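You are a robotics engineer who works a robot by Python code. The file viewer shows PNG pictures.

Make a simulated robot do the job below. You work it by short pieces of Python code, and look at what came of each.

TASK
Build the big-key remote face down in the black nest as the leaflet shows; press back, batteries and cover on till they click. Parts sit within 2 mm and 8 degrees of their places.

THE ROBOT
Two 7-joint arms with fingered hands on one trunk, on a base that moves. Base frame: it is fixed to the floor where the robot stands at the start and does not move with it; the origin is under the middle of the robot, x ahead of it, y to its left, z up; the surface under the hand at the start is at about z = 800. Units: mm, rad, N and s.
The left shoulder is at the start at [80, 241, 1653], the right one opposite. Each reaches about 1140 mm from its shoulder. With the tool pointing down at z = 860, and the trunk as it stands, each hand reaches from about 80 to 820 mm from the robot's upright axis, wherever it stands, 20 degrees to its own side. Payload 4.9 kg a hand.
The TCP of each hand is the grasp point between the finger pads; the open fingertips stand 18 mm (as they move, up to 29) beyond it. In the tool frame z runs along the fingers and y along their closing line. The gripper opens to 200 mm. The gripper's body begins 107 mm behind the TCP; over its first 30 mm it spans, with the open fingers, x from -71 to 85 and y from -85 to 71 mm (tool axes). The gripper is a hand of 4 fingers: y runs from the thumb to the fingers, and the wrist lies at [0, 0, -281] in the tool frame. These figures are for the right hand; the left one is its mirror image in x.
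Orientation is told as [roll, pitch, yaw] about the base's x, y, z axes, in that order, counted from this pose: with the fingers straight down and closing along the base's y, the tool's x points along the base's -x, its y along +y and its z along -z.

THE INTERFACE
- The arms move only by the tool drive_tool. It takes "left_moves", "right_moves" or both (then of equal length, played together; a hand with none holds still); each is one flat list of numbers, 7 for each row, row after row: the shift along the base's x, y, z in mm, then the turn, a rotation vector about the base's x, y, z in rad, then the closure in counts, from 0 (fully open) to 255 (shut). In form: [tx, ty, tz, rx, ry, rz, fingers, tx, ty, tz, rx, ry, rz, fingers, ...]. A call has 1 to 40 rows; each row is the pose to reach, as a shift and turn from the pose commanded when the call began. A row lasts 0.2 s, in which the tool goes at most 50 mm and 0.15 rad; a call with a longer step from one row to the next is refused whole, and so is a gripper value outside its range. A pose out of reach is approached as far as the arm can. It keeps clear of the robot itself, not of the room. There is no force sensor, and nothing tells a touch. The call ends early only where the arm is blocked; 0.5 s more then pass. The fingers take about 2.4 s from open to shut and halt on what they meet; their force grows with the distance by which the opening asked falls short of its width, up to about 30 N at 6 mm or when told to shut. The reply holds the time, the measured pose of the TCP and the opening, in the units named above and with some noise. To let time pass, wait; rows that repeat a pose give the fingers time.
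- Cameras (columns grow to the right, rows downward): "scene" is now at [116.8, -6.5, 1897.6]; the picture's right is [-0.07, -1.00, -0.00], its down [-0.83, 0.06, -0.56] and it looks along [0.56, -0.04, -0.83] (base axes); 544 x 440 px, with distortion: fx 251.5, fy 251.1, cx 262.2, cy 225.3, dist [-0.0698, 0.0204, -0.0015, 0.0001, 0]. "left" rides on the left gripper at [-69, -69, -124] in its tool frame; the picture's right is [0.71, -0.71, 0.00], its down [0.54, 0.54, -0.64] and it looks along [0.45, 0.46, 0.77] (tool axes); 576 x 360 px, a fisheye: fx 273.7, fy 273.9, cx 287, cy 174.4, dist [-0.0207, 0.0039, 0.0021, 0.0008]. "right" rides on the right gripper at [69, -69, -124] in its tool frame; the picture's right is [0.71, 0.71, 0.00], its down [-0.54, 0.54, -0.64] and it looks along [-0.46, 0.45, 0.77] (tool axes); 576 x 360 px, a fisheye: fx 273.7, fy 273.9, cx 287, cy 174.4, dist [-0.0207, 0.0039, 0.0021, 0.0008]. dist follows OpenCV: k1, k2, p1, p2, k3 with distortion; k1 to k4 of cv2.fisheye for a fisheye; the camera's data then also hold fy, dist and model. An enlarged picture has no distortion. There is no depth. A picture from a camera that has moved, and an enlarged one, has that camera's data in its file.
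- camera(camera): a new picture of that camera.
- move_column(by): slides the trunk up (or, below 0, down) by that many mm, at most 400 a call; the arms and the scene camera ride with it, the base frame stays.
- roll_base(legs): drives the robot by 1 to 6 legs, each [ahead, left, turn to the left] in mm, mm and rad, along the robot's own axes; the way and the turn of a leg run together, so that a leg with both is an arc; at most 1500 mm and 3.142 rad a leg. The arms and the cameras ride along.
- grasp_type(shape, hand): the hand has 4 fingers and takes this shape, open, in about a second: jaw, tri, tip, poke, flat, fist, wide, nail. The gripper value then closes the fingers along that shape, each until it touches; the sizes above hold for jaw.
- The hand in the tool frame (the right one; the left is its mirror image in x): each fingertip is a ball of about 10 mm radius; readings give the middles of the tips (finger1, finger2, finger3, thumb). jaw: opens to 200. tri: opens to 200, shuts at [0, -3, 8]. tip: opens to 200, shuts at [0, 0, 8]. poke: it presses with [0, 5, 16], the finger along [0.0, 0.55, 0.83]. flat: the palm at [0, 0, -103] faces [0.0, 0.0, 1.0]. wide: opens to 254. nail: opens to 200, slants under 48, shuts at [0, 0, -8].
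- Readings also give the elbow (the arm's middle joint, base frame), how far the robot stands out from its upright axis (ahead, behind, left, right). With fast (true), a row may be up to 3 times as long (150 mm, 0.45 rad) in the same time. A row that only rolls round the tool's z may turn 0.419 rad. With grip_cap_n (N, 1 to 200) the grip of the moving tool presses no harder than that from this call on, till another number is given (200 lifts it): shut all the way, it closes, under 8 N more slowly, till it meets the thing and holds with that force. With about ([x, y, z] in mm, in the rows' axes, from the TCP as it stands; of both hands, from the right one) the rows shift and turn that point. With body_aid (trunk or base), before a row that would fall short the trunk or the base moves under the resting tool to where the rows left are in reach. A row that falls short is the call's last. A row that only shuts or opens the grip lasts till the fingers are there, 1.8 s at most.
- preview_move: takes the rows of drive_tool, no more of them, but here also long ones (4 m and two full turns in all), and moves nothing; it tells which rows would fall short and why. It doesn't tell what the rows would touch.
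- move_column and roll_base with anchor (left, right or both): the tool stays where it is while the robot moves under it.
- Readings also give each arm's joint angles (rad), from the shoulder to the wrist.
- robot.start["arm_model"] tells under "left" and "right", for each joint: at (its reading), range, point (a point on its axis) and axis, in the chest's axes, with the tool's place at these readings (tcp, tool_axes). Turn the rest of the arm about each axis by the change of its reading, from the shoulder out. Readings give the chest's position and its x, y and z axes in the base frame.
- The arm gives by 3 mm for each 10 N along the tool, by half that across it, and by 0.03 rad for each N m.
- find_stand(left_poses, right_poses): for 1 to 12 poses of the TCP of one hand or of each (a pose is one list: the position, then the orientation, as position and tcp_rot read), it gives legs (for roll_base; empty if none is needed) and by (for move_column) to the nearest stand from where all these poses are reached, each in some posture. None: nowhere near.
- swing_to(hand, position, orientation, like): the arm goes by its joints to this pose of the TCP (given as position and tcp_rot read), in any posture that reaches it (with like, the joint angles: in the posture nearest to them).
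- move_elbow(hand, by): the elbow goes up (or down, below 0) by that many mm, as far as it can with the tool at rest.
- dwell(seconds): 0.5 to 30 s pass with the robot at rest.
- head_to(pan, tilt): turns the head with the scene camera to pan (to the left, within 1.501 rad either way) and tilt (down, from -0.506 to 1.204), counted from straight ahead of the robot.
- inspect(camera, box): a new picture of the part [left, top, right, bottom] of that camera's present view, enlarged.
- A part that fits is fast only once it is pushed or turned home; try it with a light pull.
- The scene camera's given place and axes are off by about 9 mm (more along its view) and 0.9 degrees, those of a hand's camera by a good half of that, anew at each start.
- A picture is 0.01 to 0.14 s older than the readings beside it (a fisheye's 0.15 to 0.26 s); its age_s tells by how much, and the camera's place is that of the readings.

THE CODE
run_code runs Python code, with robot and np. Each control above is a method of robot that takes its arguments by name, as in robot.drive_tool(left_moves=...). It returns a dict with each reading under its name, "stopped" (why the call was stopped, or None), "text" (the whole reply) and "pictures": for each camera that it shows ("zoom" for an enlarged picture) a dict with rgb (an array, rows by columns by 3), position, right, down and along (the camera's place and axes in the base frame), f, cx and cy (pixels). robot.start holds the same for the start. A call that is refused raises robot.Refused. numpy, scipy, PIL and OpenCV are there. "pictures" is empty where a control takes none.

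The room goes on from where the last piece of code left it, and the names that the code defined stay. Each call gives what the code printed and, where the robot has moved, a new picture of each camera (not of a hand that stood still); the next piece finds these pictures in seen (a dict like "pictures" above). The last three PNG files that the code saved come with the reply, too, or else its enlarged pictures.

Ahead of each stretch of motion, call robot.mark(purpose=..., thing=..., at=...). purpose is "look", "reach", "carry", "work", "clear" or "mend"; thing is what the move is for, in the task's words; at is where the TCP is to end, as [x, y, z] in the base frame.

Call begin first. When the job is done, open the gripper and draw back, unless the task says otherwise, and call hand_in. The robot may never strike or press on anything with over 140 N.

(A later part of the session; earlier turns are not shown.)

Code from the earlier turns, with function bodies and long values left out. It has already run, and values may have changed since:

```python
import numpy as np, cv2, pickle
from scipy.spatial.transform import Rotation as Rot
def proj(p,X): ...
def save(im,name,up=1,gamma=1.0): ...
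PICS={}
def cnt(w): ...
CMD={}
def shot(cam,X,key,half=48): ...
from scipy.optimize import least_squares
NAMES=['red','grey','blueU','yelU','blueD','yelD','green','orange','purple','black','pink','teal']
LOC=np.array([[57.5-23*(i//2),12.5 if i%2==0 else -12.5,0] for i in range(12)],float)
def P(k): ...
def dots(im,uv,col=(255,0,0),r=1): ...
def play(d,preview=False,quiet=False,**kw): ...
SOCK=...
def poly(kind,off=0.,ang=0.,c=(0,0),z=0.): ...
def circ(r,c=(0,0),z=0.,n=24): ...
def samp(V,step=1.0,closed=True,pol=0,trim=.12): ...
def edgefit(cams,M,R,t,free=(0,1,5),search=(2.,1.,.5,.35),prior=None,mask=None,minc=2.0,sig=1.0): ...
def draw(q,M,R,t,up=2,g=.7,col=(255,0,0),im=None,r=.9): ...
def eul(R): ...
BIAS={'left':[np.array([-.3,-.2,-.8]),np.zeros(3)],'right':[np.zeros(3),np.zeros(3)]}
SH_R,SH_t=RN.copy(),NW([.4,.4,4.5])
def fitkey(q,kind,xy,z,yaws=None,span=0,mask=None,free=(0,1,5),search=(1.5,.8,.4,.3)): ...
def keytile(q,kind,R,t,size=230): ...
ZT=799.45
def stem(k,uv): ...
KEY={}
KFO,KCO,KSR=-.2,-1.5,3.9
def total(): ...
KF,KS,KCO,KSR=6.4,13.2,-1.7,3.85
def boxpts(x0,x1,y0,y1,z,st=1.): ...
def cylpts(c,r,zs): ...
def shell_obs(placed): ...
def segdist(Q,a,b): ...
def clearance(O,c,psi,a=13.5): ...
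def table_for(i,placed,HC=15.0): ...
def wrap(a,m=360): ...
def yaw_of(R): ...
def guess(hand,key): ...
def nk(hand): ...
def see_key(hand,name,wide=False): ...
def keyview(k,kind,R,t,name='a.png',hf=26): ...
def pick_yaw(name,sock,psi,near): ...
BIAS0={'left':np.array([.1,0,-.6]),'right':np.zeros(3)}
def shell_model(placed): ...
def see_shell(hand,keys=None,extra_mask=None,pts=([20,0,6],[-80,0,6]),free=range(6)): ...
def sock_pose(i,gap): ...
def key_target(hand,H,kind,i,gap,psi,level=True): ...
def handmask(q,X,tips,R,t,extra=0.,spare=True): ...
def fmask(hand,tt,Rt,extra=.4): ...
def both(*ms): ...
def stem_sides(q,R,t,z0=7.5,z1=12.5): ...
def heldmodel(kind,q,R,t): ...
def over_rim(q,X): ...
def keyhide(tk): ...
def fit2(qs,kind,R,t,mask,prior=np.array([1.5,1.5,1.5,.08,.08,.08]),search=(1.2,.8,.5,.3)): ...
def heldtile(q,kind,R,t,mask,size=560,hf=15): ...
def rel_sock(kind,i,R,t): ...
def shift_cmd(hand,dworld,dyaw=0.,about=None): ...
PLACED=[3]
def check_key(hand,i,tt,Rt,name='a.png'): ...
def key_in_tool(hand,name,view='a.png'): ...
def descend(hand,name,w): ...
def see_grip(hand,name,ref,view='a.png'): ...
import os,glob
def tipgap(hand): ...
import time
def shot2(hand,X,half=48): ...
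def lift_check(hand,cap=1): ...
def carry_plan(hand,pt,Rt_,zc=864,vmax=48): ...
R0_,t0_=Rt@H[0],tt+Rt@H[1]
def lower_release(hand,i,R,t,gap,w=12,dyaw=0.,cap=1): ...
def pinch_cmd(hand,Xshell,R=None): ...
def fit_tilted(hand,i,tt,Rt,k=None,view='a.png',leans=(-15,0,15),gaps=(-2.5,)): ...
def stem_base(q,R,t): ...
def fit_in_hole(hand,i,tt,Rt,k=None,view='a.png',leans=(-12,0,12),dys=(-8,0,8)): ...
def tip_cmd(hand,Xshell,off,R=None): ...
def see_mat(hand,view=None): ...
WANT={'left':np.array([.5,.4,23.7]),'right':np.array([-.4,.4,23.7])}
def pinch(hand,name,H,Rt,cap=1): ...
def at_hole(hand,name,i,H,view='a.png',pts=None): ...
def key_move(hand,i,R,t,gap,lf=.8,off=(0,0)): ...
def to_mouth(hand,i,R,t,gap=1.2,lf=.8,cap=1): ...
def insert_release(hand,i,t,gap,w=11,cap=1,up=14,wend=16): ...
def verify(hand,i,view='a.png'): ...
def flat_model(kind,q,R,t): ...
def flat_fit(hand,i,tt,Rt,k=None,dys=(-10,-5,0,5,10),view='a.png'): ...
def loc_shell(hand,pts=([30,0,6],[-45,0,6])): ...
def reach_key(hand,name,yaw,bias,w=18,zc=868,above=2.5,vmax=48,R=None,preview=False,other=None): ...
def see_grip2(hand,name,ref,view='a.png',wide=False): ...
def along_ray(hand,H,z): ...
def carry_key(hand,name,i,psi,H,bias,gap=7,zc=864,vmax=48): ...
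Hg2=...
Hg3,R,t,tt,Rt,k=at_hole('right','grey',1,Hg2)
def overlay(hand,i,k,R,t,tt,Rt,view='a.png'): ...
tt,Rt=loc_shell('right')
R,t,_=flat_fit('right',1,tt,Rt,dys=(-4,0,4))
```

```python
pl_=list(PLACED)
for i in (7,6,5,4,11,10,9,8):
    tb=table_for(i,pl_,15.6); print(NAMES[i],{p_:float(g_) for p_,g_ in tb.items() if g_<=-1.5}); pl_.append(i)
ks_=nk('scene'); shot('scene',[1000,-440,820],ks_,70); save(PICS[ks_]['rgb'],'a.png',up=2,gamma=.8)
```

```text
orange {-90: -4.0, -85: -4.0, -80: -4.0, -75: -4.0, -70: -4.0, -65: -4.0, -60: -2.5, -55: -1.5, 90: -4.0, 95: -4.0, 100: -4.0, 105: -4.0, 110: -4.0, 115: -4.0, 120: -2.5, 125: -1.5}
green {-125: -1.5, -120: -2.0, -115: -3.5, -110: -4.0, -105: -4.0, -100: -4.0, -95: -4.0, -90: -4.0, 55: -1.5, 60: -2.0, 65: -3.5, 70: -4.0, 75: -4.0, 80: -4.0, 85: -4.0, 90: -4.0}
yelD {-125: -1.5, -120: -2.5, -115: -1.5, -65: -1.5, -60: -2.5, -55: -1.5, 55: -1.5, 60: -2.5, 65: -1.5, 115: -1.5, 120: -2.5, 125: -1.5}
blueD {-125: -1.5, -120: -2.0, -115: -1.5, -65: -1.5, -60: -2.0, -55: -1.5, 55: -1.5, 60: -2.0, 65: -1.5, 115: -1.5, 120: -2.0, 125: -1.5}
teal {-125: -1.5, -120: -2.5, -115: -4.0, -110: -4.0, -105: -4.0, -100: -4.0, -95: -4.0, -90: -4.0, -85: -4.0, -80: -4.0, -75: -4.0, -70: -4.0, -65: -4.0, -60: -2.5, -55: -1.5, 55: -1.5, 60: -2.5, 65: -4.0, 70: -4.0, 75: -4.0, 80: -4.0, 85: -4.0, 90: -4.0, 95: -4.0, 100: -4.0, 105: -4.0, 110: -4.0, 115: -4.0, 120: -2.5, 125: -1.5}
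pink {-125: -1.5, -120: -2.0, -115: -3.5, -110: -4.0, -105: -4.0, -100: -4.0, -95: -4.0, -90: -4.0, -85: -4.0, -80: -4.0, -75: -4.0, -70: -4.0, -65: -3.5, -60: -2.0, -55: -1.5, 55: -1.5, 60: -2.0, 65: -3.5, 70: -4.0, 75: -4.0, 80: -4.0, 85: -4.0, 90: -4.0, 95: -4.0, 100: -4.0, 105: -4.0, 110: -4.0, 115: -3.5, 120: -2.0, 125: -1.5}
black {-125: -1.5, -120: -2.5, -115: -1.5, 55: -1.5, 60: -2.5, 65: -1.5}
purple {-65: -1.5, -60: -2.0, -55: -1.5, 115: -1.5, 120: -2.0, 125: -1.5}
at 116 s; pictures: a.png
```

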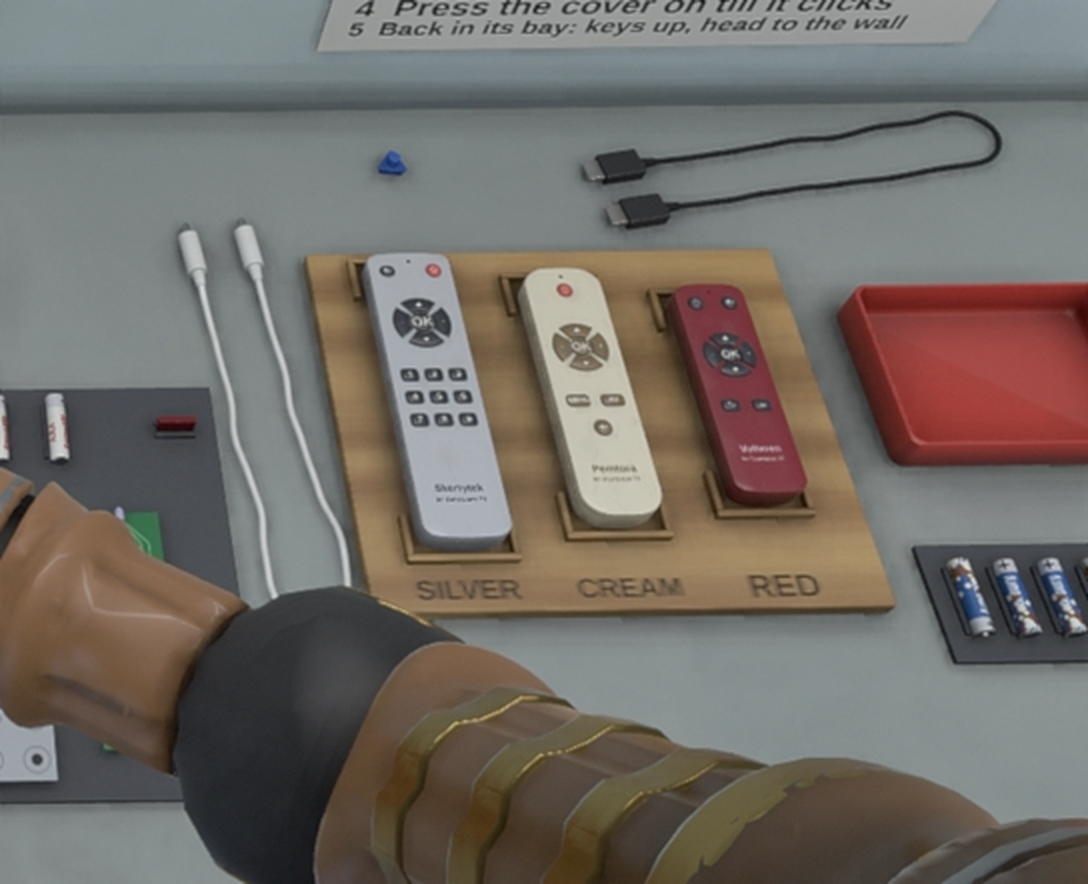

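```python
BIAS0['right']=np.zeros(3)
if reach_key('right','orange',pick_yaw('orange',7,-82,-30),[-2.2,3.2,-.6]):
    H,t,tt,Rt=see_grip2('right','orange',None)
    try:
        H2,t2,tt2,Rt2=see_grip2('right','orange','mat',view='b.png')
    except Exception as e: print(e)
```

```text
17 every row is in reach
right t 120.8 pos [ 732.8 -324.4  826. ] err [-1.4   1.38 -0.05] rpy [ -0.34  -0.11 -31.68] rerr [-0.35  0.08 -0.15] w 17.8 q [0.225, -0.398, 0.098, 2.026, 0.035, -1.628, -1.328] chestz 1551.7
  tips [[146.0, 0.1, -12.8], [-0.5, 18.4, 8.1], [-145.9, 0.2, -13.3], [-0.4, -18.2, 8.0]]
bias [-2.92  3.27 -0.26] [-0.36  0.02 -0.13]
orange was [ 733.06 -321.82  799.45] 50.5 now [ 733.52 -320.85  799.45] 50.8 {'n': 99, 'med': 0.034, 'inl': 0.95, 'score': 4.65} in tool [-0.95  2.74 26.33] | by size [-1.2   3.02 26.85]
mat seen off by [-0.59  1.37  0.33] [-0.    0.01  0.04] {'n': 100, 'med': 0.054, 'inl': 0.93}
bias [-3.05  2.05 -0.45] [-0.36  0.02 -0.17]
orange was [ 733.52 -320.85  799.45] 50.8 now [ 733.25 -322.09  799.45] 50.9 {'n': 101, 'med': 0.039, 'inl': 0.94, 'score': 4.7} in tool [-0.85  2.64 26.14] | by size [-1.17  2.99 26.79]
at 121 s; pictures: scene, right, a.png, b.png
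```

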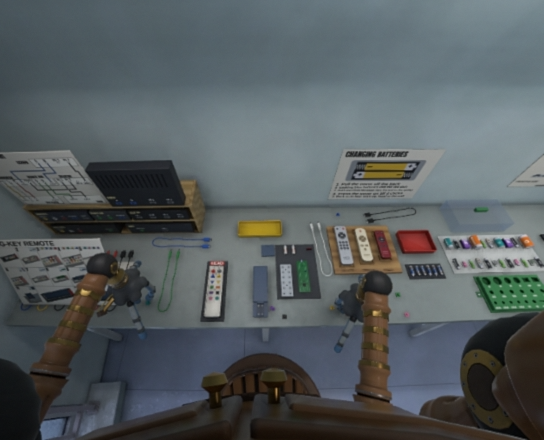

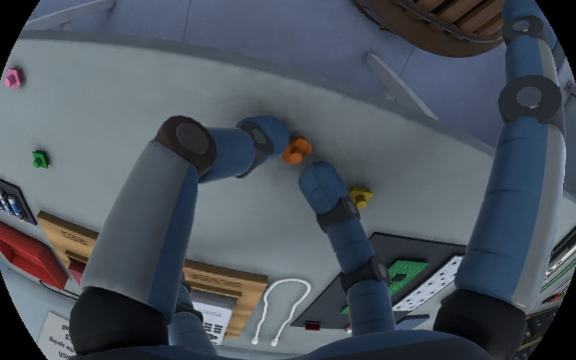

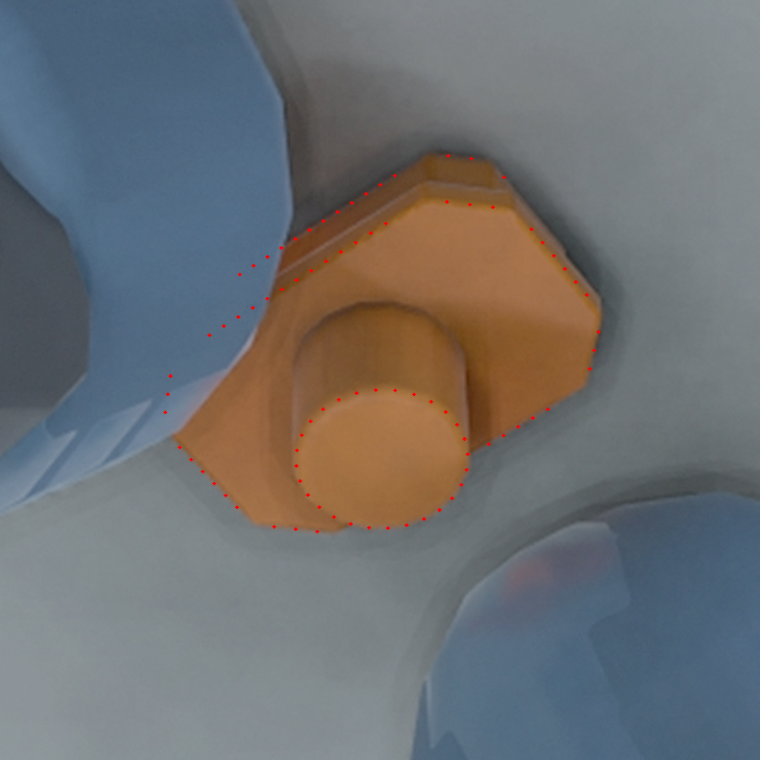

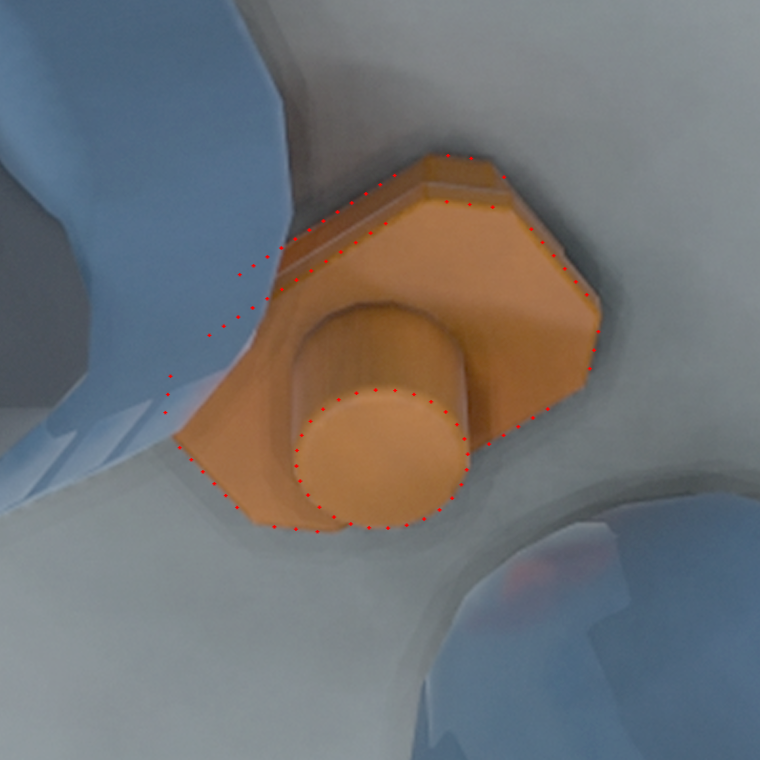

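```python
H,t,tt,Rt=H2,t2,tt2,Rt2; tiles=[]
for n_ in ('green','pink'):
    K=KEY[n_]; k=shot2('right',K['t']+[0,0,6],30); R_,t_,i_=fitkey(P(k),K['kind'],K['t'],ZT,span=3); print(n_,K['t'],K['yaw'],'->',t_,eul(R_)[2],i_); tiles.append(keytile(P(k),K['kind'],R_,t_,400)); K['t2']=t_; K['yaw2']=eul(R_)[2]
save(np.hstack(tiles),'b.png')
WANT['right']=np.array([-.6,1.0,23.3])
pinch('right','orange',H,Rt)
H,t,tt,Rt=see_grip2('right','orange','mat',view='c.png')
def at_hole2(hand,name,i,H,**kw):
    b0=BIAS0[hand].copy(); BIAS0[hand]=BIAS[hand][0]*[1.6,1.6,1]
    Hn,R,t,tt,Rt,k=at_hole(hand,name,i,H,**kw); BIAS0[hand]=b0
    if abs(Hn[1][2]-H[1][2])>1.2: print('fit lost: using pose as gripped'); Hn=H; R,t=Rt@H[0],tt+Rt@H[1]
    overlay(hand,i,k,R,t,tt,Rt); return Hn,R,t,tt,Rt,k
if 22<tipgap('right')<28 and carry_key('right','orange',7,-82,H,[-2.2,4.6,-.4],gap=6):
    Hk,R,t,tt,Rt,k=at_hole2('right','orange',7,H)
```

```text
green [ 789.34 -546.07  799.45] 0.6962528375751185 -> [ 789.96 -545.23  799.45] 0.754167975827609 {'n': 145, 'med': 0.026, 'inl': 0.86, 'score': 6.24}
pink [ 709.21 -551.24  799.45] 64.65754985006606 -> [ 709.43 -551.69  799.45] 64.2748667559364 {'n': 121, 'med': 0.049, 'inl': 0.77, 'score': 6.5}
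centring by [ 1.07  1.24 -2.84]
right t 122.4 pos [ 732.6 -323.6  824.7] err [-2.68  0.94  1.49] rpy [ -0.34  -0.11 -31.68] rerr [-0.35  0.08 -0.15] w 4.2 q [0.223, -0.398, 0.094, 2.021, 0.033, -1.623, -1.323] chestz 1551.7
  tips [[142.0, -0.3, -11.7], [0.1, 12.1, 8.5], [-144.1, -1.0, -10.4], [0.5, -13.0, 8.6]]
gap 25.1
mat seen off by [ 0.51  0.5  -0.54] [ 0.01 -0.12  0.  ] {'n': 102, 'med': 0.051, 'inl': 0.93}
bias [-4.01  1.82  0.85] [-0.3   0.1  -0.13]
orange was [ 733.25 -322.09  799.45] 50.9 now [ 733.16 -322.31  799.45] 53.8 {'n': 42, 'med': 0.072, 'inl': 0.83, 'score': 3.95} in tool [-1.36  1.47 24.6 ] | by size [-1.41  1.55 24.72]
to [873.44 173.64 846.94] [  0.     0.   -88.68]
right t 126.5 pos [873.  173.5 845. ] err [-0.44 -0.14 -1.94] rpy [  0.    -0.06 -88.75] rerr [-0.06 -0.   -0.07] w 0.3 q [-0.173, 0.312, -0.799, 1.431, 0.22, -1.646, 0.944] chestz 1552.6
  tips [[142.5, 0.5, -9.4], [-0.1, 6.1, 8.3], [-145.5, 0.3, -12.6], [0.0, -8.3, 8.3]]
gap 14.4 18
shell seen off by [-0.1  -0.56 -0.03] [-0.05 -0.08  0.06] {'n': 507, 'med': 0.035, 'inl': 0.97}
bias [-1.89  4.29 -1.11] [-0.01  0.06 -0.11]
{'n': 27, 'med': 0.088, 'inl': 0.59} in tool [-0.25  1.19 24.56] key vs hole: xyz [-0.07  0.79  5.33] yaw -8.9 lean [-1.08 -3.92]
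{'n': 21, 'med': 0.093, 'inl': 0.67} in tool [-1.41  0.66 24.54] key vs hole: xyz [-0.51 -0.41  5.35] yaw 9.1 lean [7.71 1.01]
{'n': 17, 'med': 0.063, 'inl': 0.82} in tool [-2.36  1.85 24.55] key vs hole: xyz [ 0.75 -1.27  5.34] yaw 1.4 lean [-1.7   2.31]
as gripped [-1.36  1.47 24.6 ] key vs hole: xyz [ 0.3  -0.3   5.29] yaw -0.1 lean [-0.25 -0.09]
at 127 s; pictures: scene, right, b.png, c.png, a.png
```

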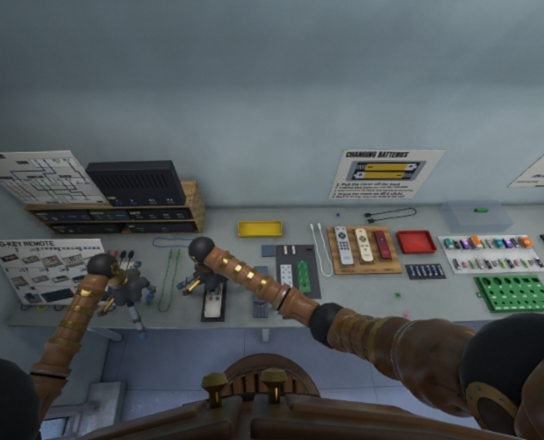

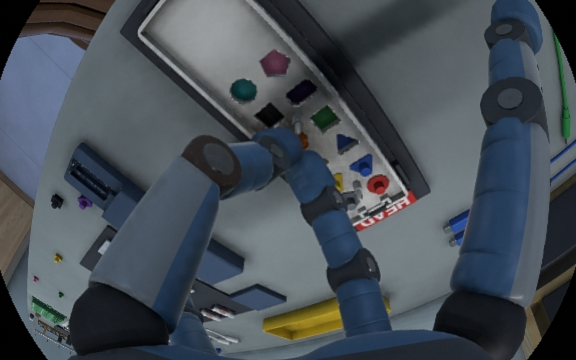

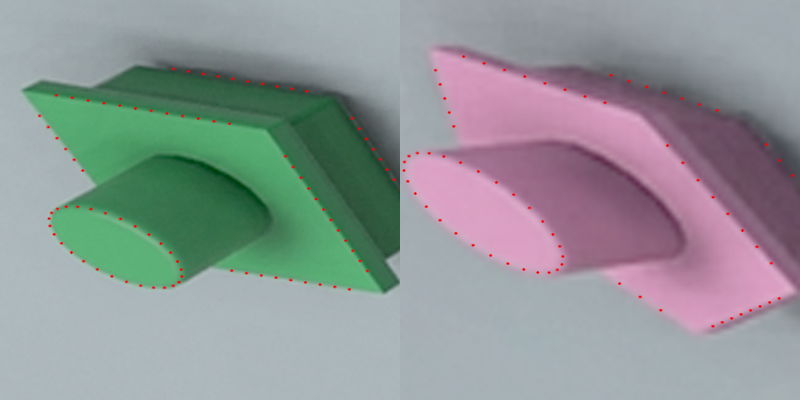

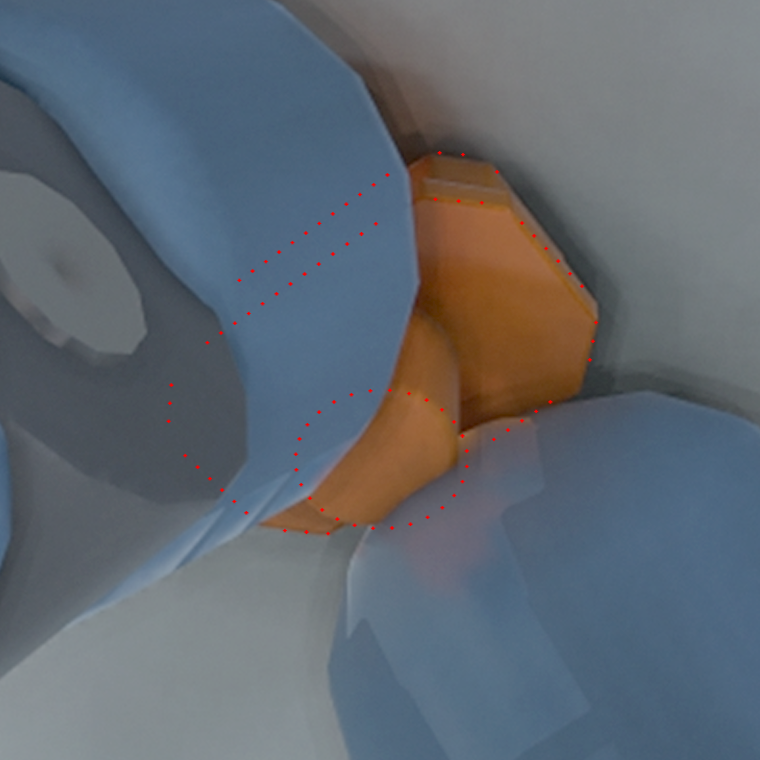

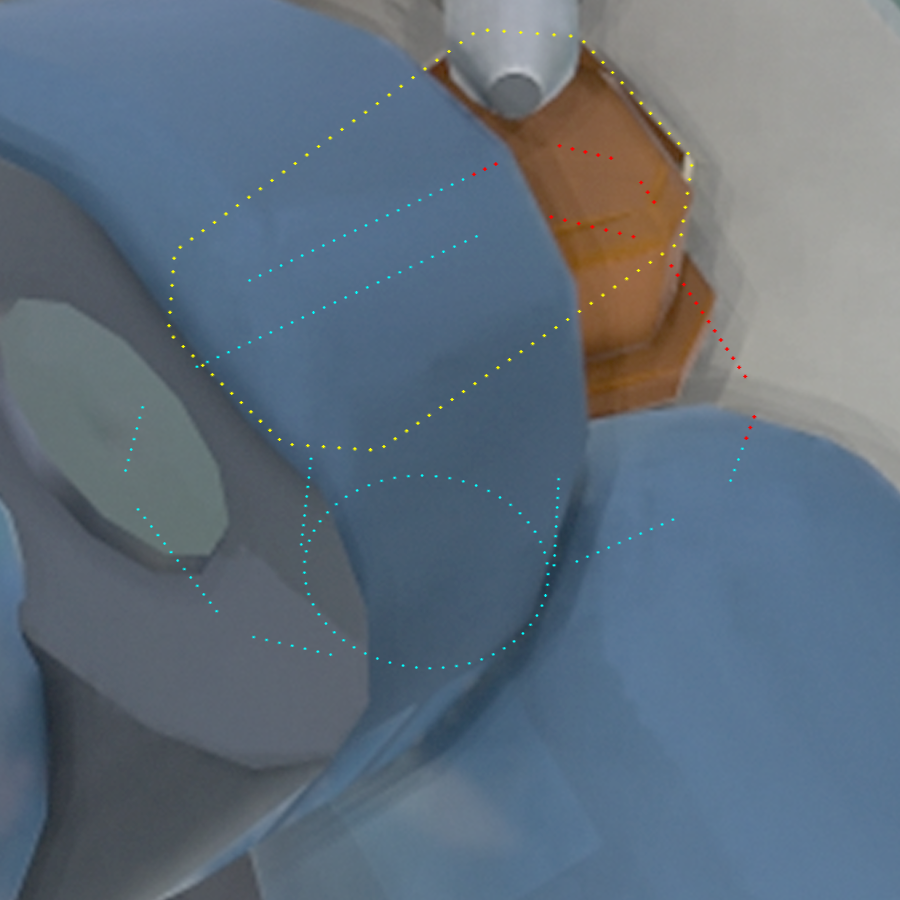

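```python
k=shot2('right',sock_pose(7,0)[1]+[0,0,6],36); save(PICS[k]['rgb'],'a.png',up=1.6,gamma=.6)
ks_=nk('scene'); shot('scene',sock_pose(7,0)[1],ks_,22); save(PICS[ks_]['rgb'],'b.png',up=1.5,gamma=.7)
kl=shot2('left',sock_pose(7,0)[1]+[0,0,6],30); save(PICS[kl]['rgb'],'c.png',up=1.5,gamma=.6)
```

```text
at 127 s; pictures: a.png, b.png, c.png
```

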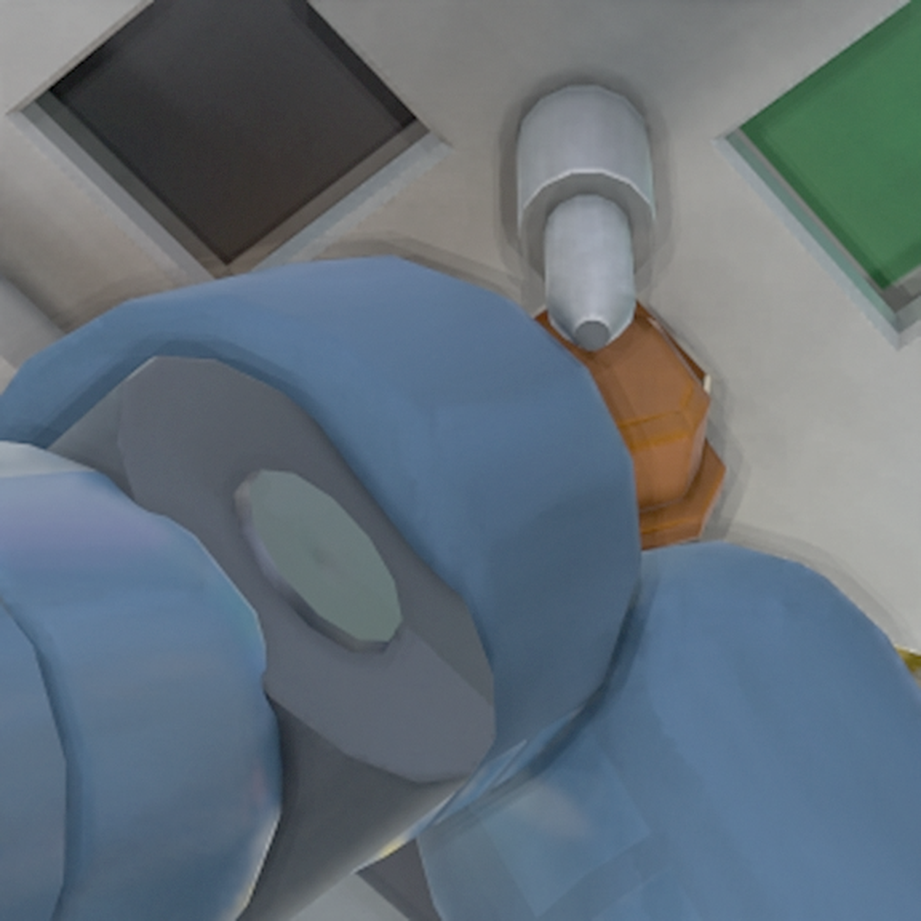

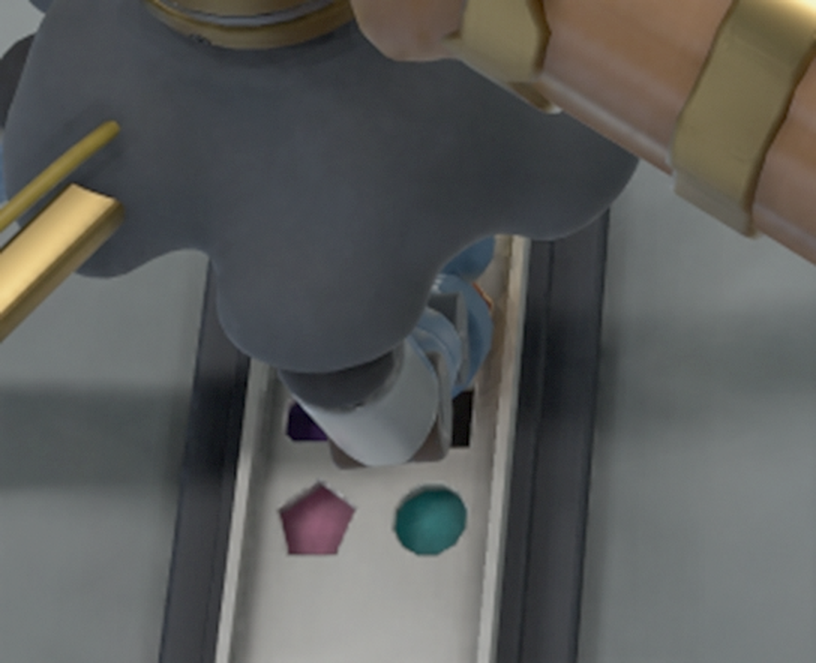

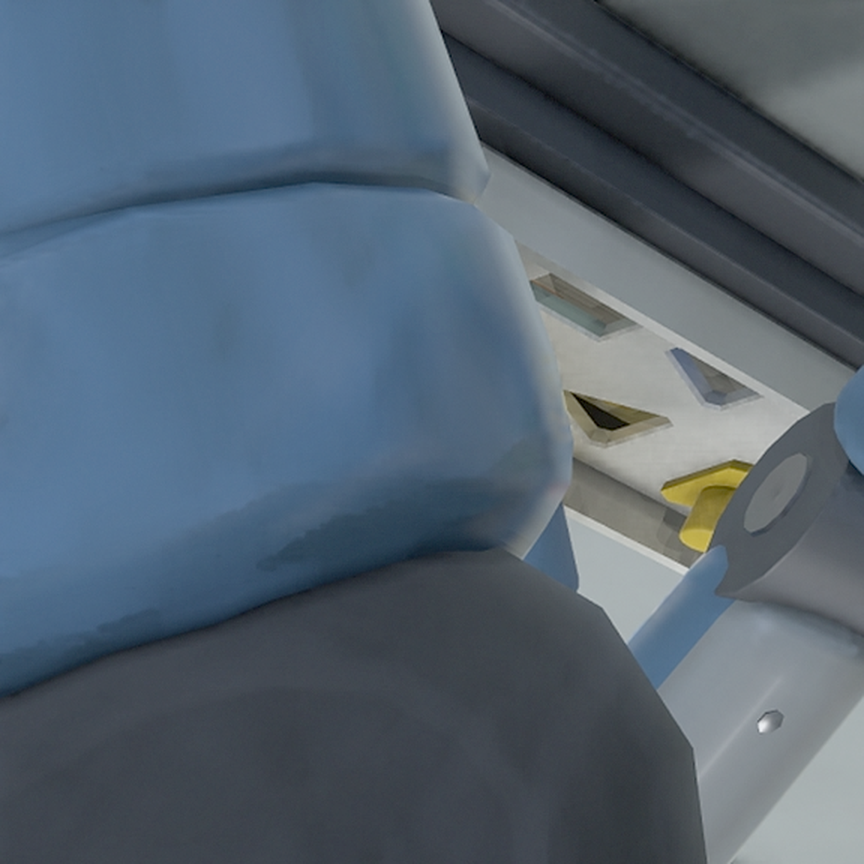

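```python
p0,Rc,g=CMD['right']
robot.mark(purpose='mend',thing='orange key',at=[float(x) for x in p0+[0,0,14]])
play({'right':[(p0+[0,0,2],Rc,255),(p0+[0,0,6],Rc,255),(p0+[0,0,11],Rc,cnt(12)),(p0+[0,0,14],Rc,cnt(26)),(p0+[0,0,14],Rc,cnt(30)),(p0+[0,0,14],Rc,cnt(30))]},grip_cap_n=200)
tt,Rt=loc_shell('right')
k=shot2('right',sock_pose(7,0)[1]+[0,0,6],40); save(PICS[k]['rgb'],'a.png',up=1.6,gamma=.6)
ks_=nk('scene'); shot('scene',sock_pose(7,0)[1],ks_,22); save(PICS[ks_]['rgb'],'b.png',up=1.2,gamma=.7)
```

```text
right t 128.6 pos [872.6 174.7 858.7] err [-0.84  1.06 -2.24] rpy [  0.    -0.06 -88.75] rerr [-0.06 -0.   -0.07] w 28.9 q [-0.173, 0.314, -0.794, 1.461, 0.222, -1.677, 0.946] chestz 1552.7
  tips [[144.0, -0.1, -11.7], [-0.1, 24.3, 7.6], [-145.5, 0.3, -12.6], [-0.7, -25.1, 7.8]]
shell seen off by [-0.66  0.53  0.25] [-0.14 -0.07  0.08] {'n': 606, 'med': 0.037, 'inl': 0.96}
bias [-1.41  4.53 -1.69] [ 0.05  0.01 -0.1 ]
at 129 s; pictures: scene, right, a.png, b.png
```

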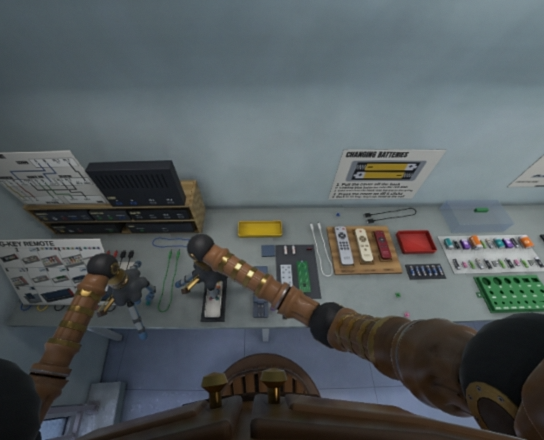

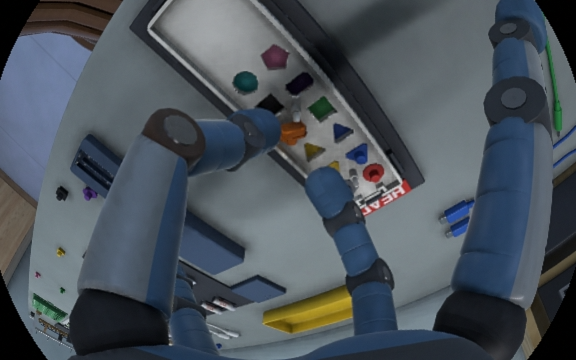

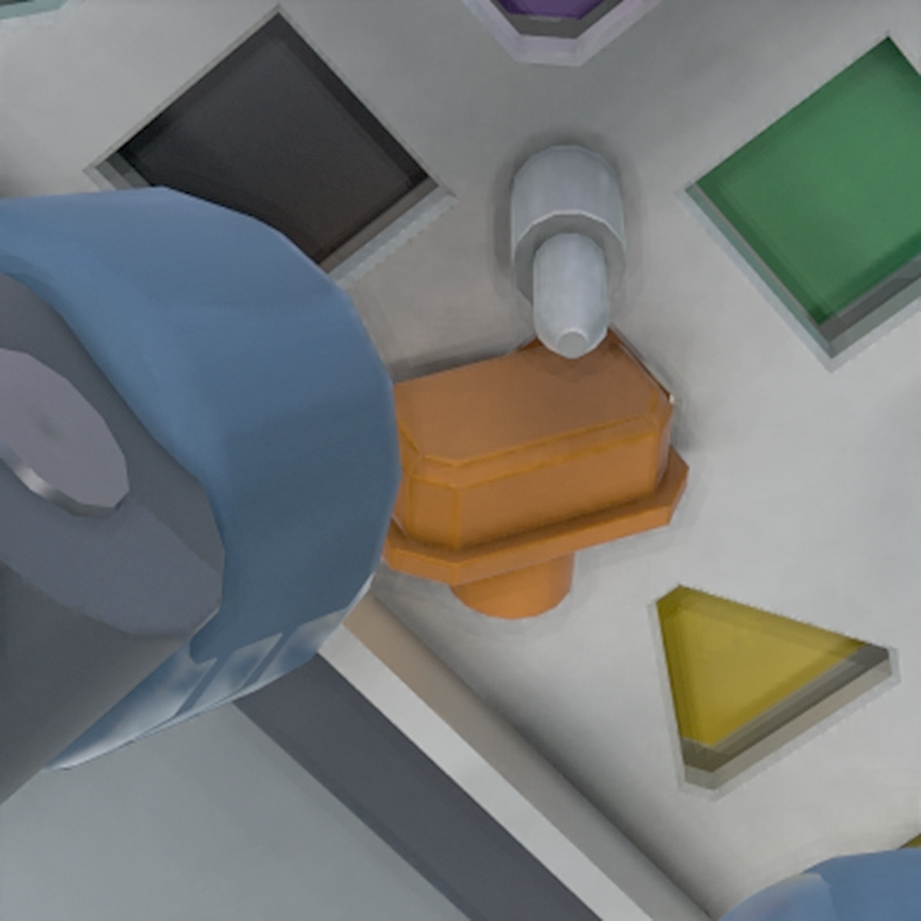

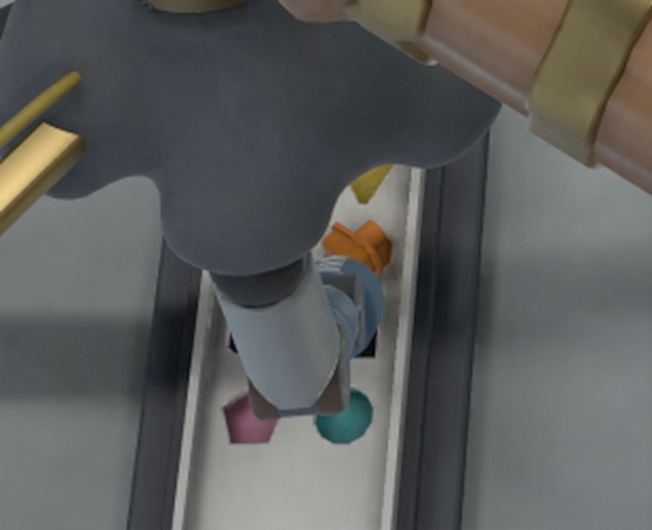

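```python
q=P(k); print(PICS[k]['rgb'].shape)
Fv=poly('obl',KFO); Cv=poly('obl',KCO); print(np.round(Fv,2)[:, :2].tolist(), np.round(Cv,2)[:,:2].tolist())
fy=abs(Fv[0,1]); cy_=abs(Cv[0,1])
# key z along the stem, +x = the side that faces up now
obs=[((6.35,fy,5.0),(455,562)),((6.35,fy,6.3),(455,585)),((6.35,-fy,5.0),(670,505)),((6.35,-fy,6.3),(672,525)),((4.85,cy_,1.0),(460,486)),((0,0,13.2),None)]
def res(x,sg):
    R=Rot.from_rotvec(x[3:]).as_matrix()@R0_; t=t0_+x[:3]; r=[]
    for X,uv in obs:
        if uv: r+=list(proj(q,t+R@(np.array(X)*[1,sg,1]))[0]-((np.array(uv)+.5)/1.6-.5))
    return np.r_[r,.3*x[:3],3*x[3:]]
a_=np.radians(-33); zk=SH_R@np.array([np.cos(a_),np.sin(a_),0]); xk=np.array([0,0,1.]); R0_=np.stack([xk,np.cross(zk,xk),zk],1); t0_=SH_t+SH_R@(LOC[7]+[0,0,7])-zk*4
for sg in (1,-1):
    r=least_squares(res,np.zeros(6),args=(sg,)); print(sg,r.cost)
    if sg==1 or r.cost<bc: bc=r.cost; Rk=Rot.from_rotvec(r.x[3:]).as_matrix()@R0_; tk=t0_+r.x[:3]
def side_model(q,R,t):
    o=R.T@(q['position']-t); out=[]
    for off,z,rule_ in ((KFO,5.0,'under'),(KFO,6.3,'side'),(KCO,1.0,'side')):
        B=samp(poly('obl',off,z=z),.4); n=np.cross(B[:,3:6],[0,0,1.]); v=o-B[:,:3]; v/=np.linalg.norm(v,axis=1)[:,None]; out.append(B[(n*v).sum(1)>.15])
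    S=samp(circ(KSR+.1,z=13.2,n=28),.4,trim=0); out.append(S[(S[:,:2]@o[:2])>0]); out.append(stem_sides(q,R,t,11,12.8))
    return np.vstack(out)
M=side_model(q,Rk,tk); Rk,tk,inf=edgefit([q],M,Rk,tk,free=range(6),search=(.8,.5,.3),prior=np.array([3,3,3,.3,.3,.3]),mask=fmask('right',tt,Rt),minc=.8); print(inf)
Rl,tl=SH_R.T@Rk,SH_R.T@(tk-SH_t); print(Rl,tl,tl-LOC[7])
for nm,V in (('cap0',poly('obl',KCO,z=.5)),('flange',poly('obl',KFO,z=5.6)),('stemtop',circ(4,z=13.2,n=4))): print(nm,np.round(tl+V@Rl.T-LOC[7],1).tolist())
save(draw(q,M,Rk,tk,up=1.6,r=1.2),'a.png')
```

```text
(576, 576, 3)
[[6.35, 7.11], [3.46, 10.0], [-3.46, 10.0], [-6.35, 7.11], [-6.35, -7.11], [-3.46, -10.0], [3.46, -10.0], [6.35, -7.11]] [[4.85, 6.49], [2.84, 8.5], [-2.84, 8.5], [-4.85, 6.49], [-4.85, -6.49], [-2.84, -8.5], [2.84, -8.5], [4.85, -6.49]]
1 8.259349113786294
-1 43.04311862507082
{'n': 135, 'med': 0.041, 'inl': 0.82}
[[ 0.39 -0.58  0.71]
 [ 0.23 -0.69 -0.69]
 [ 0.89  0.43 -0.13]] [-17.99  -7.4   10.37] [-6.49  5.1  10.37]
cap0 [[-8.0, 1.4, 17.4], [-10.0, -0.4, 16.5], [-12.2, -1.8, 11.5], [-11.8, -0.8, 8.8], [-4.3, 8.1, 3.2], [-2.3, 9.9, 4.1], [-0.1, 11.3, 9.1], [-0.5, 10.3, 11.8]]
flange [[-4.2, -2.2, 18.4], [-7.0, -4.8, 17.1], [-9.7, -6.4, 10.9], [-9.1, -5.1, 7.1], [-0.8, 4.7, 0.9], [2.0, 7.3, 2.2], [4.7, 8.9, 8.4], [4.1, 7.6, 12.2]]
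stemtop [[4.5, -3.0, 12.2], [0.6, -6.7, 10.3], [1.4, -4.9, 5.0], [5.3, -1.2, 6.9]]
at 129 s; pictures: a.png
```

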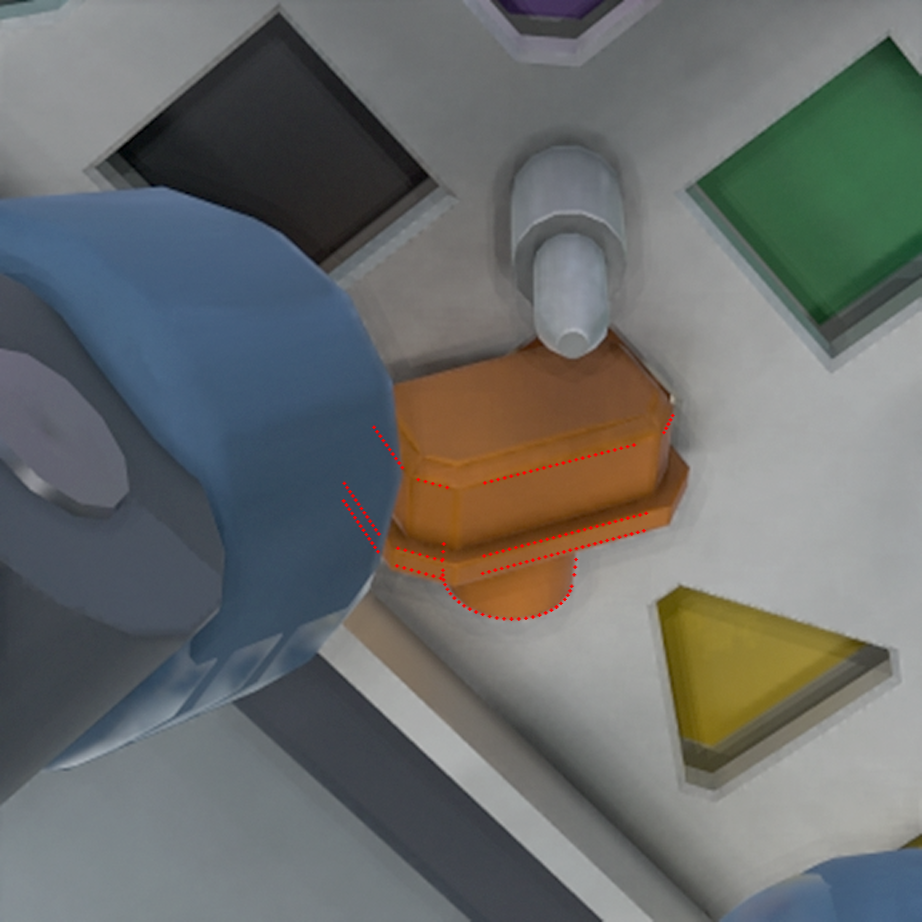

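```python
import subprocess, sys, shutil
print(os.cpu_count(), sys.version)
print([ (c_,shutil.which(c_)) for c_ in ('gcc','cc','clang','g++','tcc')])
import importlib.util
print([(m_,importlib.util.find_spec(m_) is not None) for m_ in ('numba','cffi','Cython','matplotlib')])
```

```text
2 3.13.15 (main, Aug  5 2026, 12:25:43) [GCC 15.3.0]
[('gcc', None), ('cc', None), ('clang', None), ('g++', None), ('tcc', None)]
[('numba', False), ('cffi', False), ('Cython', False), ('matplotlib', False)]
at 129 s; pictures: none, as the robot has not moved
```

```python
src='''
import numpy as np, pickle, sys
from scipy.spatial.transform import Rotation as Rot
from scipy import ndimage as ndi
SUP={'round':[(a,9.0) for a in range(0,360,30)],'hex':[(a,8.7) for a in range(30,390,60)],
     'tri':[(a,10.0 if a%120==0 else 6.55) for a in range(0,360,60)],'sq':[(a,8.35) for a in range(0,360,90)],
     'obl':[(0,6.55),(45,9.72),(90,10.2),(135,9.72),(180,6.55),(225,9.72),(270,10.2),(315,9.72)],'pent':[(36+72*i,8.3) for i in range(5)]}
SOCK=[('round',0),('hex',0),('tri',0),('tri',0),('tri',180),('tri',180),('sq',0),('obl',0),('obl',0),('sq',0),('pent',0),('round',0)]
LOC=np.array([[57.5-23*(i//2),12.5 if i%2==0 else -12.5] for i in range(12)])
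def poly(kind,off):
    s=SUP[kind]; V=[]
    for (a,d),(b,e) in zip(s,s[1:]+s[:1]):
        a,b=np.radians([a,b]); V.append(np.linalg.solve([[np.cos(a),np.sin(a)],[np.cos(b),np.sin(b)]],[d+off,e+off]))
    return np.array(V)
def ring(V,z,st):
    o=[]
    for a,b in zip(V,np.roll(V,-1,0)):
        n=max(1,int(round(np.linalg.norm(b-a)/st))); o+=[np.r_[a+(b-a)*k/n,z] for k in range(n)]
    return o
gx=np.arange(-70,50,.1); gy=np.arange(-35,35,.1); GX,GY=np.meshgrid(gx,gy,indexing='ij')
D2=np.full(GX.shape,-50.); NX=np.zeros(GX.shape); NY=np.zeros(GX.shape)
for i in range(4,12):
    k,an=SOCK[i]; A=np.radians([a+an for a,d in SUP[k]]); dd=np.array([d-1.1 for a,d in SUP[k]])
    v=dd-((GX-LOC[i,0])[...,None]*np.cos(A)+(GY-LOC[i,1])[...,None]*np.sin(A)); j=v.argmin(2); v=v.min(2); m=v>D2
    D2[m]=v[m]; NX[m]=-np.cos(A[j[m]]); NY[m]=-np.sin(A[j[m]])
class Sim:
    def __init__(s,kind,R,t,mu,flat=False):
        s.B=len(R); s.com=np.array([0,0,4.9]); s.R=np.array(R); s.x=np.array(t)+s.R@s.com; s.v=np.zeros((s.B,3)); s.w=np.zeros((s.B,3)); s.mu=np.broadcast_to(mu,(s.B,)); s.flat=flat
        a=np.linspace(0,2*np.pi,12,endpoint=False); C=3.95*np.c_[np.cos(a),np.sin(a)]
        P=ring(poly(kind,-2.5),0,1.1)+ring(poly(kind,-1.7),.8,1.1)+ring(poly(kind,-.2),5,1.)+ring(poly(kind,-.2),6.3,1.)+ring(C,13.2,1.2)
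        for z in (1.8,2.8,3.9): P+=ring(poly(kind,-1.7),z,99)
        for z in (8,9.8,11.5): P+=ring(C,z,99)
        s.P=np.array(P)-s.com; s.T=np.zeros((s.B,len(P),3)); s.pr=[(poly(kind,-1.7),.3,5),(poly(kind,-.2),5,6.3),(C,6.3,13.2)]; s.balls=None
    def env(s,X):
        x,y,z=X.T; n=np.zeros_like(X)
        if s.flat: n[:,2]=1; return z-2.2,n
        i=np.clip(((x+70)*10+.5).astype(int),0,len(gx)-1); j=np.clip(((y+35)*10+.5).astype(int),0,len(gy)-1); nx,ny=NX[i,j],NY[i,j]; d2=D2[i,j]+nx*(x-gx[i])+ny*(y-gy[j]); dz=z-2.2
        c=np.stack([d2,dz,(d2+dz+.5)*.7071,-z]); k=c.argmax(0); d=c.max(0); a=np.array([1,0,.7071,0])[k]; n=np.c_[nx*a,ny*a,np.array([0,1,.7071,-1])[k]]
        r=np.hypot(x+23,y); c=np.stack([r-3.1,z-10.6]); d3=c.max(0); m=d3<d; k=c.argmax(0)
        if m.any(): d[m]=d3[m]; n[m]=np.where(k[m,None]==0,np.c_[(x+23)/r,y/r,0*r][m],[0,0,1.])
        c=np.stack([26.5-np.abs(y),z-8.5]); d3=c.max(0); m=d3<d; k=c.argmax(0)
        if m.any(): d[m]=d3[m]; n[m]=np.where(k[m,None]==0,np.c_[0*y,-np.sign(y),0*y][m],[0,0,1.])
        m=z+4.5<d; d[m]=z[m]+4.5; n[m]=[0,0,1.]
        return d,n
    def set_balls(s,pos,K,geoms):
        # pos (B,nb,3), K (B,nb,3,3); geoms: list of (ball, offset(B,3), radius(B,), mu, stiffness)
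        s.balls=np.array(pos,float); s.bv=np.zeros_like(s.balls); s.K=K; s.geoms=geoms; s.Tb=np.zeros((s.B,len(geoms),3,3)); s.fmax=np.zeros(s.B)
    def step(s,cmd=None,fext=None,dt=.05):
        B=s.B; r=s.P@s.R.transpose(0,2,1); X=r+s.x[:,None]; F=np.zeros((B,3)); F[:,2]=-.05; M=np.zeros((B,3))
        cand=(X[...,2]<2.3)
        if not s.flat: cand|=(np.abs(X[...,1])>26.4)|((np.abs(X[...,0]+23)<3.2)&(np.abs(X[...,1])<3.2))
        b,p=np.nonzero(cand); d,n=s.env(X[b,p]); m=d<0; b,p,d,n=b[m],p[m],d[m],n[m]; rr=r[b,p]
        cnt=np.bincount(b,minlength=B); k=(12./np.maximum(cnt,3))[b]
        v=s.v[b]+np.cross(s.w[b],rr); vn=(v*n).sum(1); fn=np.maximum(0,k*(-d-.25*vn)); vt=v-vn[:,None]*n
        T=s.T[b,p]+vt*dt; T-=(T*n).sum(1)[:,None]*n; ft=-k[:,None]*(T+.25*vt); a=np.linalg.norm(ft,axis=1); sc=np.minimum(1,s.mu[b]*fn/(a+1e-12)); ft*=sc[:,None]; T=np.where(sc[:,None]<1,-ft/k[:,None],T)
        s.T[:]=0; s.T[b,p]=T; f=fn[:,None]*n+ft; mm=np.cross(rr,f)
        for c in range(3): F[:,c]+=np.bincount(b,f[:,c],B); M[:,c]+=np.bincount(b,mm[:,c],B)
        if s.balls is not None:
            Fb=np.einsum('bnij,bnj->bni',s.K,cmd-s.balls)-1.5*s.bv
            if fext is not None: Fb=Fb+fext
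            for g,(ib,off,rad,mu,kk) in enumerate(s.geoms):
                c=s.balls[:,ib]+off; l=np.einsum('bji,bj->bi',s.R,c-s.x)+s.com
                for h,(V,z0,z1) in enumerate(s.pr):
                    E=np.roll(V,-1,0)-V; u=l[:,None,:2]-V; tt=np.clip((u*E).sum(2)/(E*E).sum(1),0,1); dv=u-tt[...,None]*E; j=(dv*dv).sum(2).argmin(1); dv=dv[np.arange(B),j]
                    dv[((E[:,0]*u[...,1]-E[:,1]*u[...,0])>0).all(1)]=0
                    dl=np.c_[dv,l[:,2]-np.clip(l[:,2],z0,z1)]; D=np.linalg.norm(dl,axis=1)+1e-9; pen=rad-D
                    if not (pen>0).any(): s.Tb[:,g,h]=0; continue
                    n=-np.einsum('bij,bj->bi',s.R,dl/D[:,None]); rr=c+n*D[:,None]-s.x
                    v=s.v+np.cross(s.w,rr)-s.bv[:,ib]; vn=(v*n).sum(1); fn=np.where(pen>0,np.maximum(0,kk*(pen-.3*vn)),0); vt=v-vn[:,None]*n
                    T=s.Tb[:,g,h]+vt*dt; T-=(T*n).sum(1)[:,None]*n; ft=-3*(T+.3*vt); a=np.linalg.norm(ft,axis=1); sc=np.minimum(1,mu*fn/(a+1e-12)); ft*=sc[:,None]; s.Tb[:,g,h]=np.where(sc[:,None]<1,-ft/3,T)
                    wn=(s.w*n).sum(1); tor=-np.clip(wn*400,-1,1)*np.minimum(3*fn,2.)*n.T
                    f=fn[:,None]*n+ft; F+=f; M+=np.cross(rr,f)+tor.T*.5; Fb[:,ib]-=f; s.fmax=np.maximum(s.fmax,fn)
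            s.bv+=Fb*dt; s.balls+=s.bv*dt
        s.v+=(F-.03*s.v)*dt; s.w+=(M/28.-.05*s.w)*dt; s.x+=s.v*dt
        a=s.w*dt; S=np.zeros((B,3,3)); S[:,0,1]=-a[:,2]; S[:,0,2]=a[:,1]; S[:,1,2]=-a[:,0]; S-=S.transpose(0,2,1); s.R=(np.eye(3)+S+.5*S@S)@s.R
    def pose(s): return s.R,s.x-s.R@s.com
'''
open('ksim.py','w').write(src)
import importlib, sys
if os.getcwd() not in sys.path: sys.path.insert(0,os.getcwd())
import ksim; importlib.reload(ksim)
ray_=SH_R.T@(tk-q['position']); ray_/=-ray_[2]; print(ray_)
ds=np.array([0,.5,1,1.5,2,2.5,3]); S=ksim.Sim('obl',[Rl]*len(ds),[tl+ray_*d_ for d_ in ds],.4)
X=S.P@S.R.transpose(0,2,1)+S.x[:,None]; print([round(S.env(x_)[0].min(),2) for x_ in X], S.P.shape)
t0=time.time()
for j in range(1500): S.step()
print(time.time()-t0)
for R_,t_,d_ in zip(*S.pose(),ds): print(d_,np.round(t_-LOC[7],1),np.round(R_[:,2],2),np.round(R_[:,1],2),np.round(tl+ray_*d_-LOC[7],1))
```

```text
[ 0.44 -0.36 -1.  ]
[np.float64(1.14), np.float64(0.98), np.float64(0.83), np.float64(0.52), np.float64(0.29), np.float64(0.26), np.float64(0.2)] (286, 3)
1.751250982284546
0.0 [-4.6  4.   8.7] [ 0.62 -0.66 -0.42] [-0.46 -0.74  0.49] [-6.5  5.1 10.4]
0.5 [-4.7  4.3  7.7] [ 0.64 -0.72 -0.27] [-0.53 -0.67  0.52] [-6.3  4.9  9.9]
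1.0 [-4.6  4.4  7.7] [ 0.64 -0.72 -0.27] [-0.54 -0.66  0.52] [-6.   4.7  9.4]
1.5 [-4.8  4.4  6.9] [ 0.68 -0.71 -0.17] [-0.55 -0.65  0.52] [-5.8  4.6  8.9]
2.0 [-5.1  4.   7.2] [ 0.73 -0.66 -0.19] [-0.53 -0.72  0.45] [-5.6  4.4  8.4]
2.5 [-4.9  4.4  7. ] [ 0.69 -0.7  -0.17] [-0.55 -0.66  0.51] [-5.4  4.2  7.9]
3.0 [-4.8  4.4  6.8] [ 0.7  -0.7  -0.12] [-0.56 -0.65  0.51] [-5.2  4.   7.4]
at 129 s; pictures: none, as the robot has not moved
```

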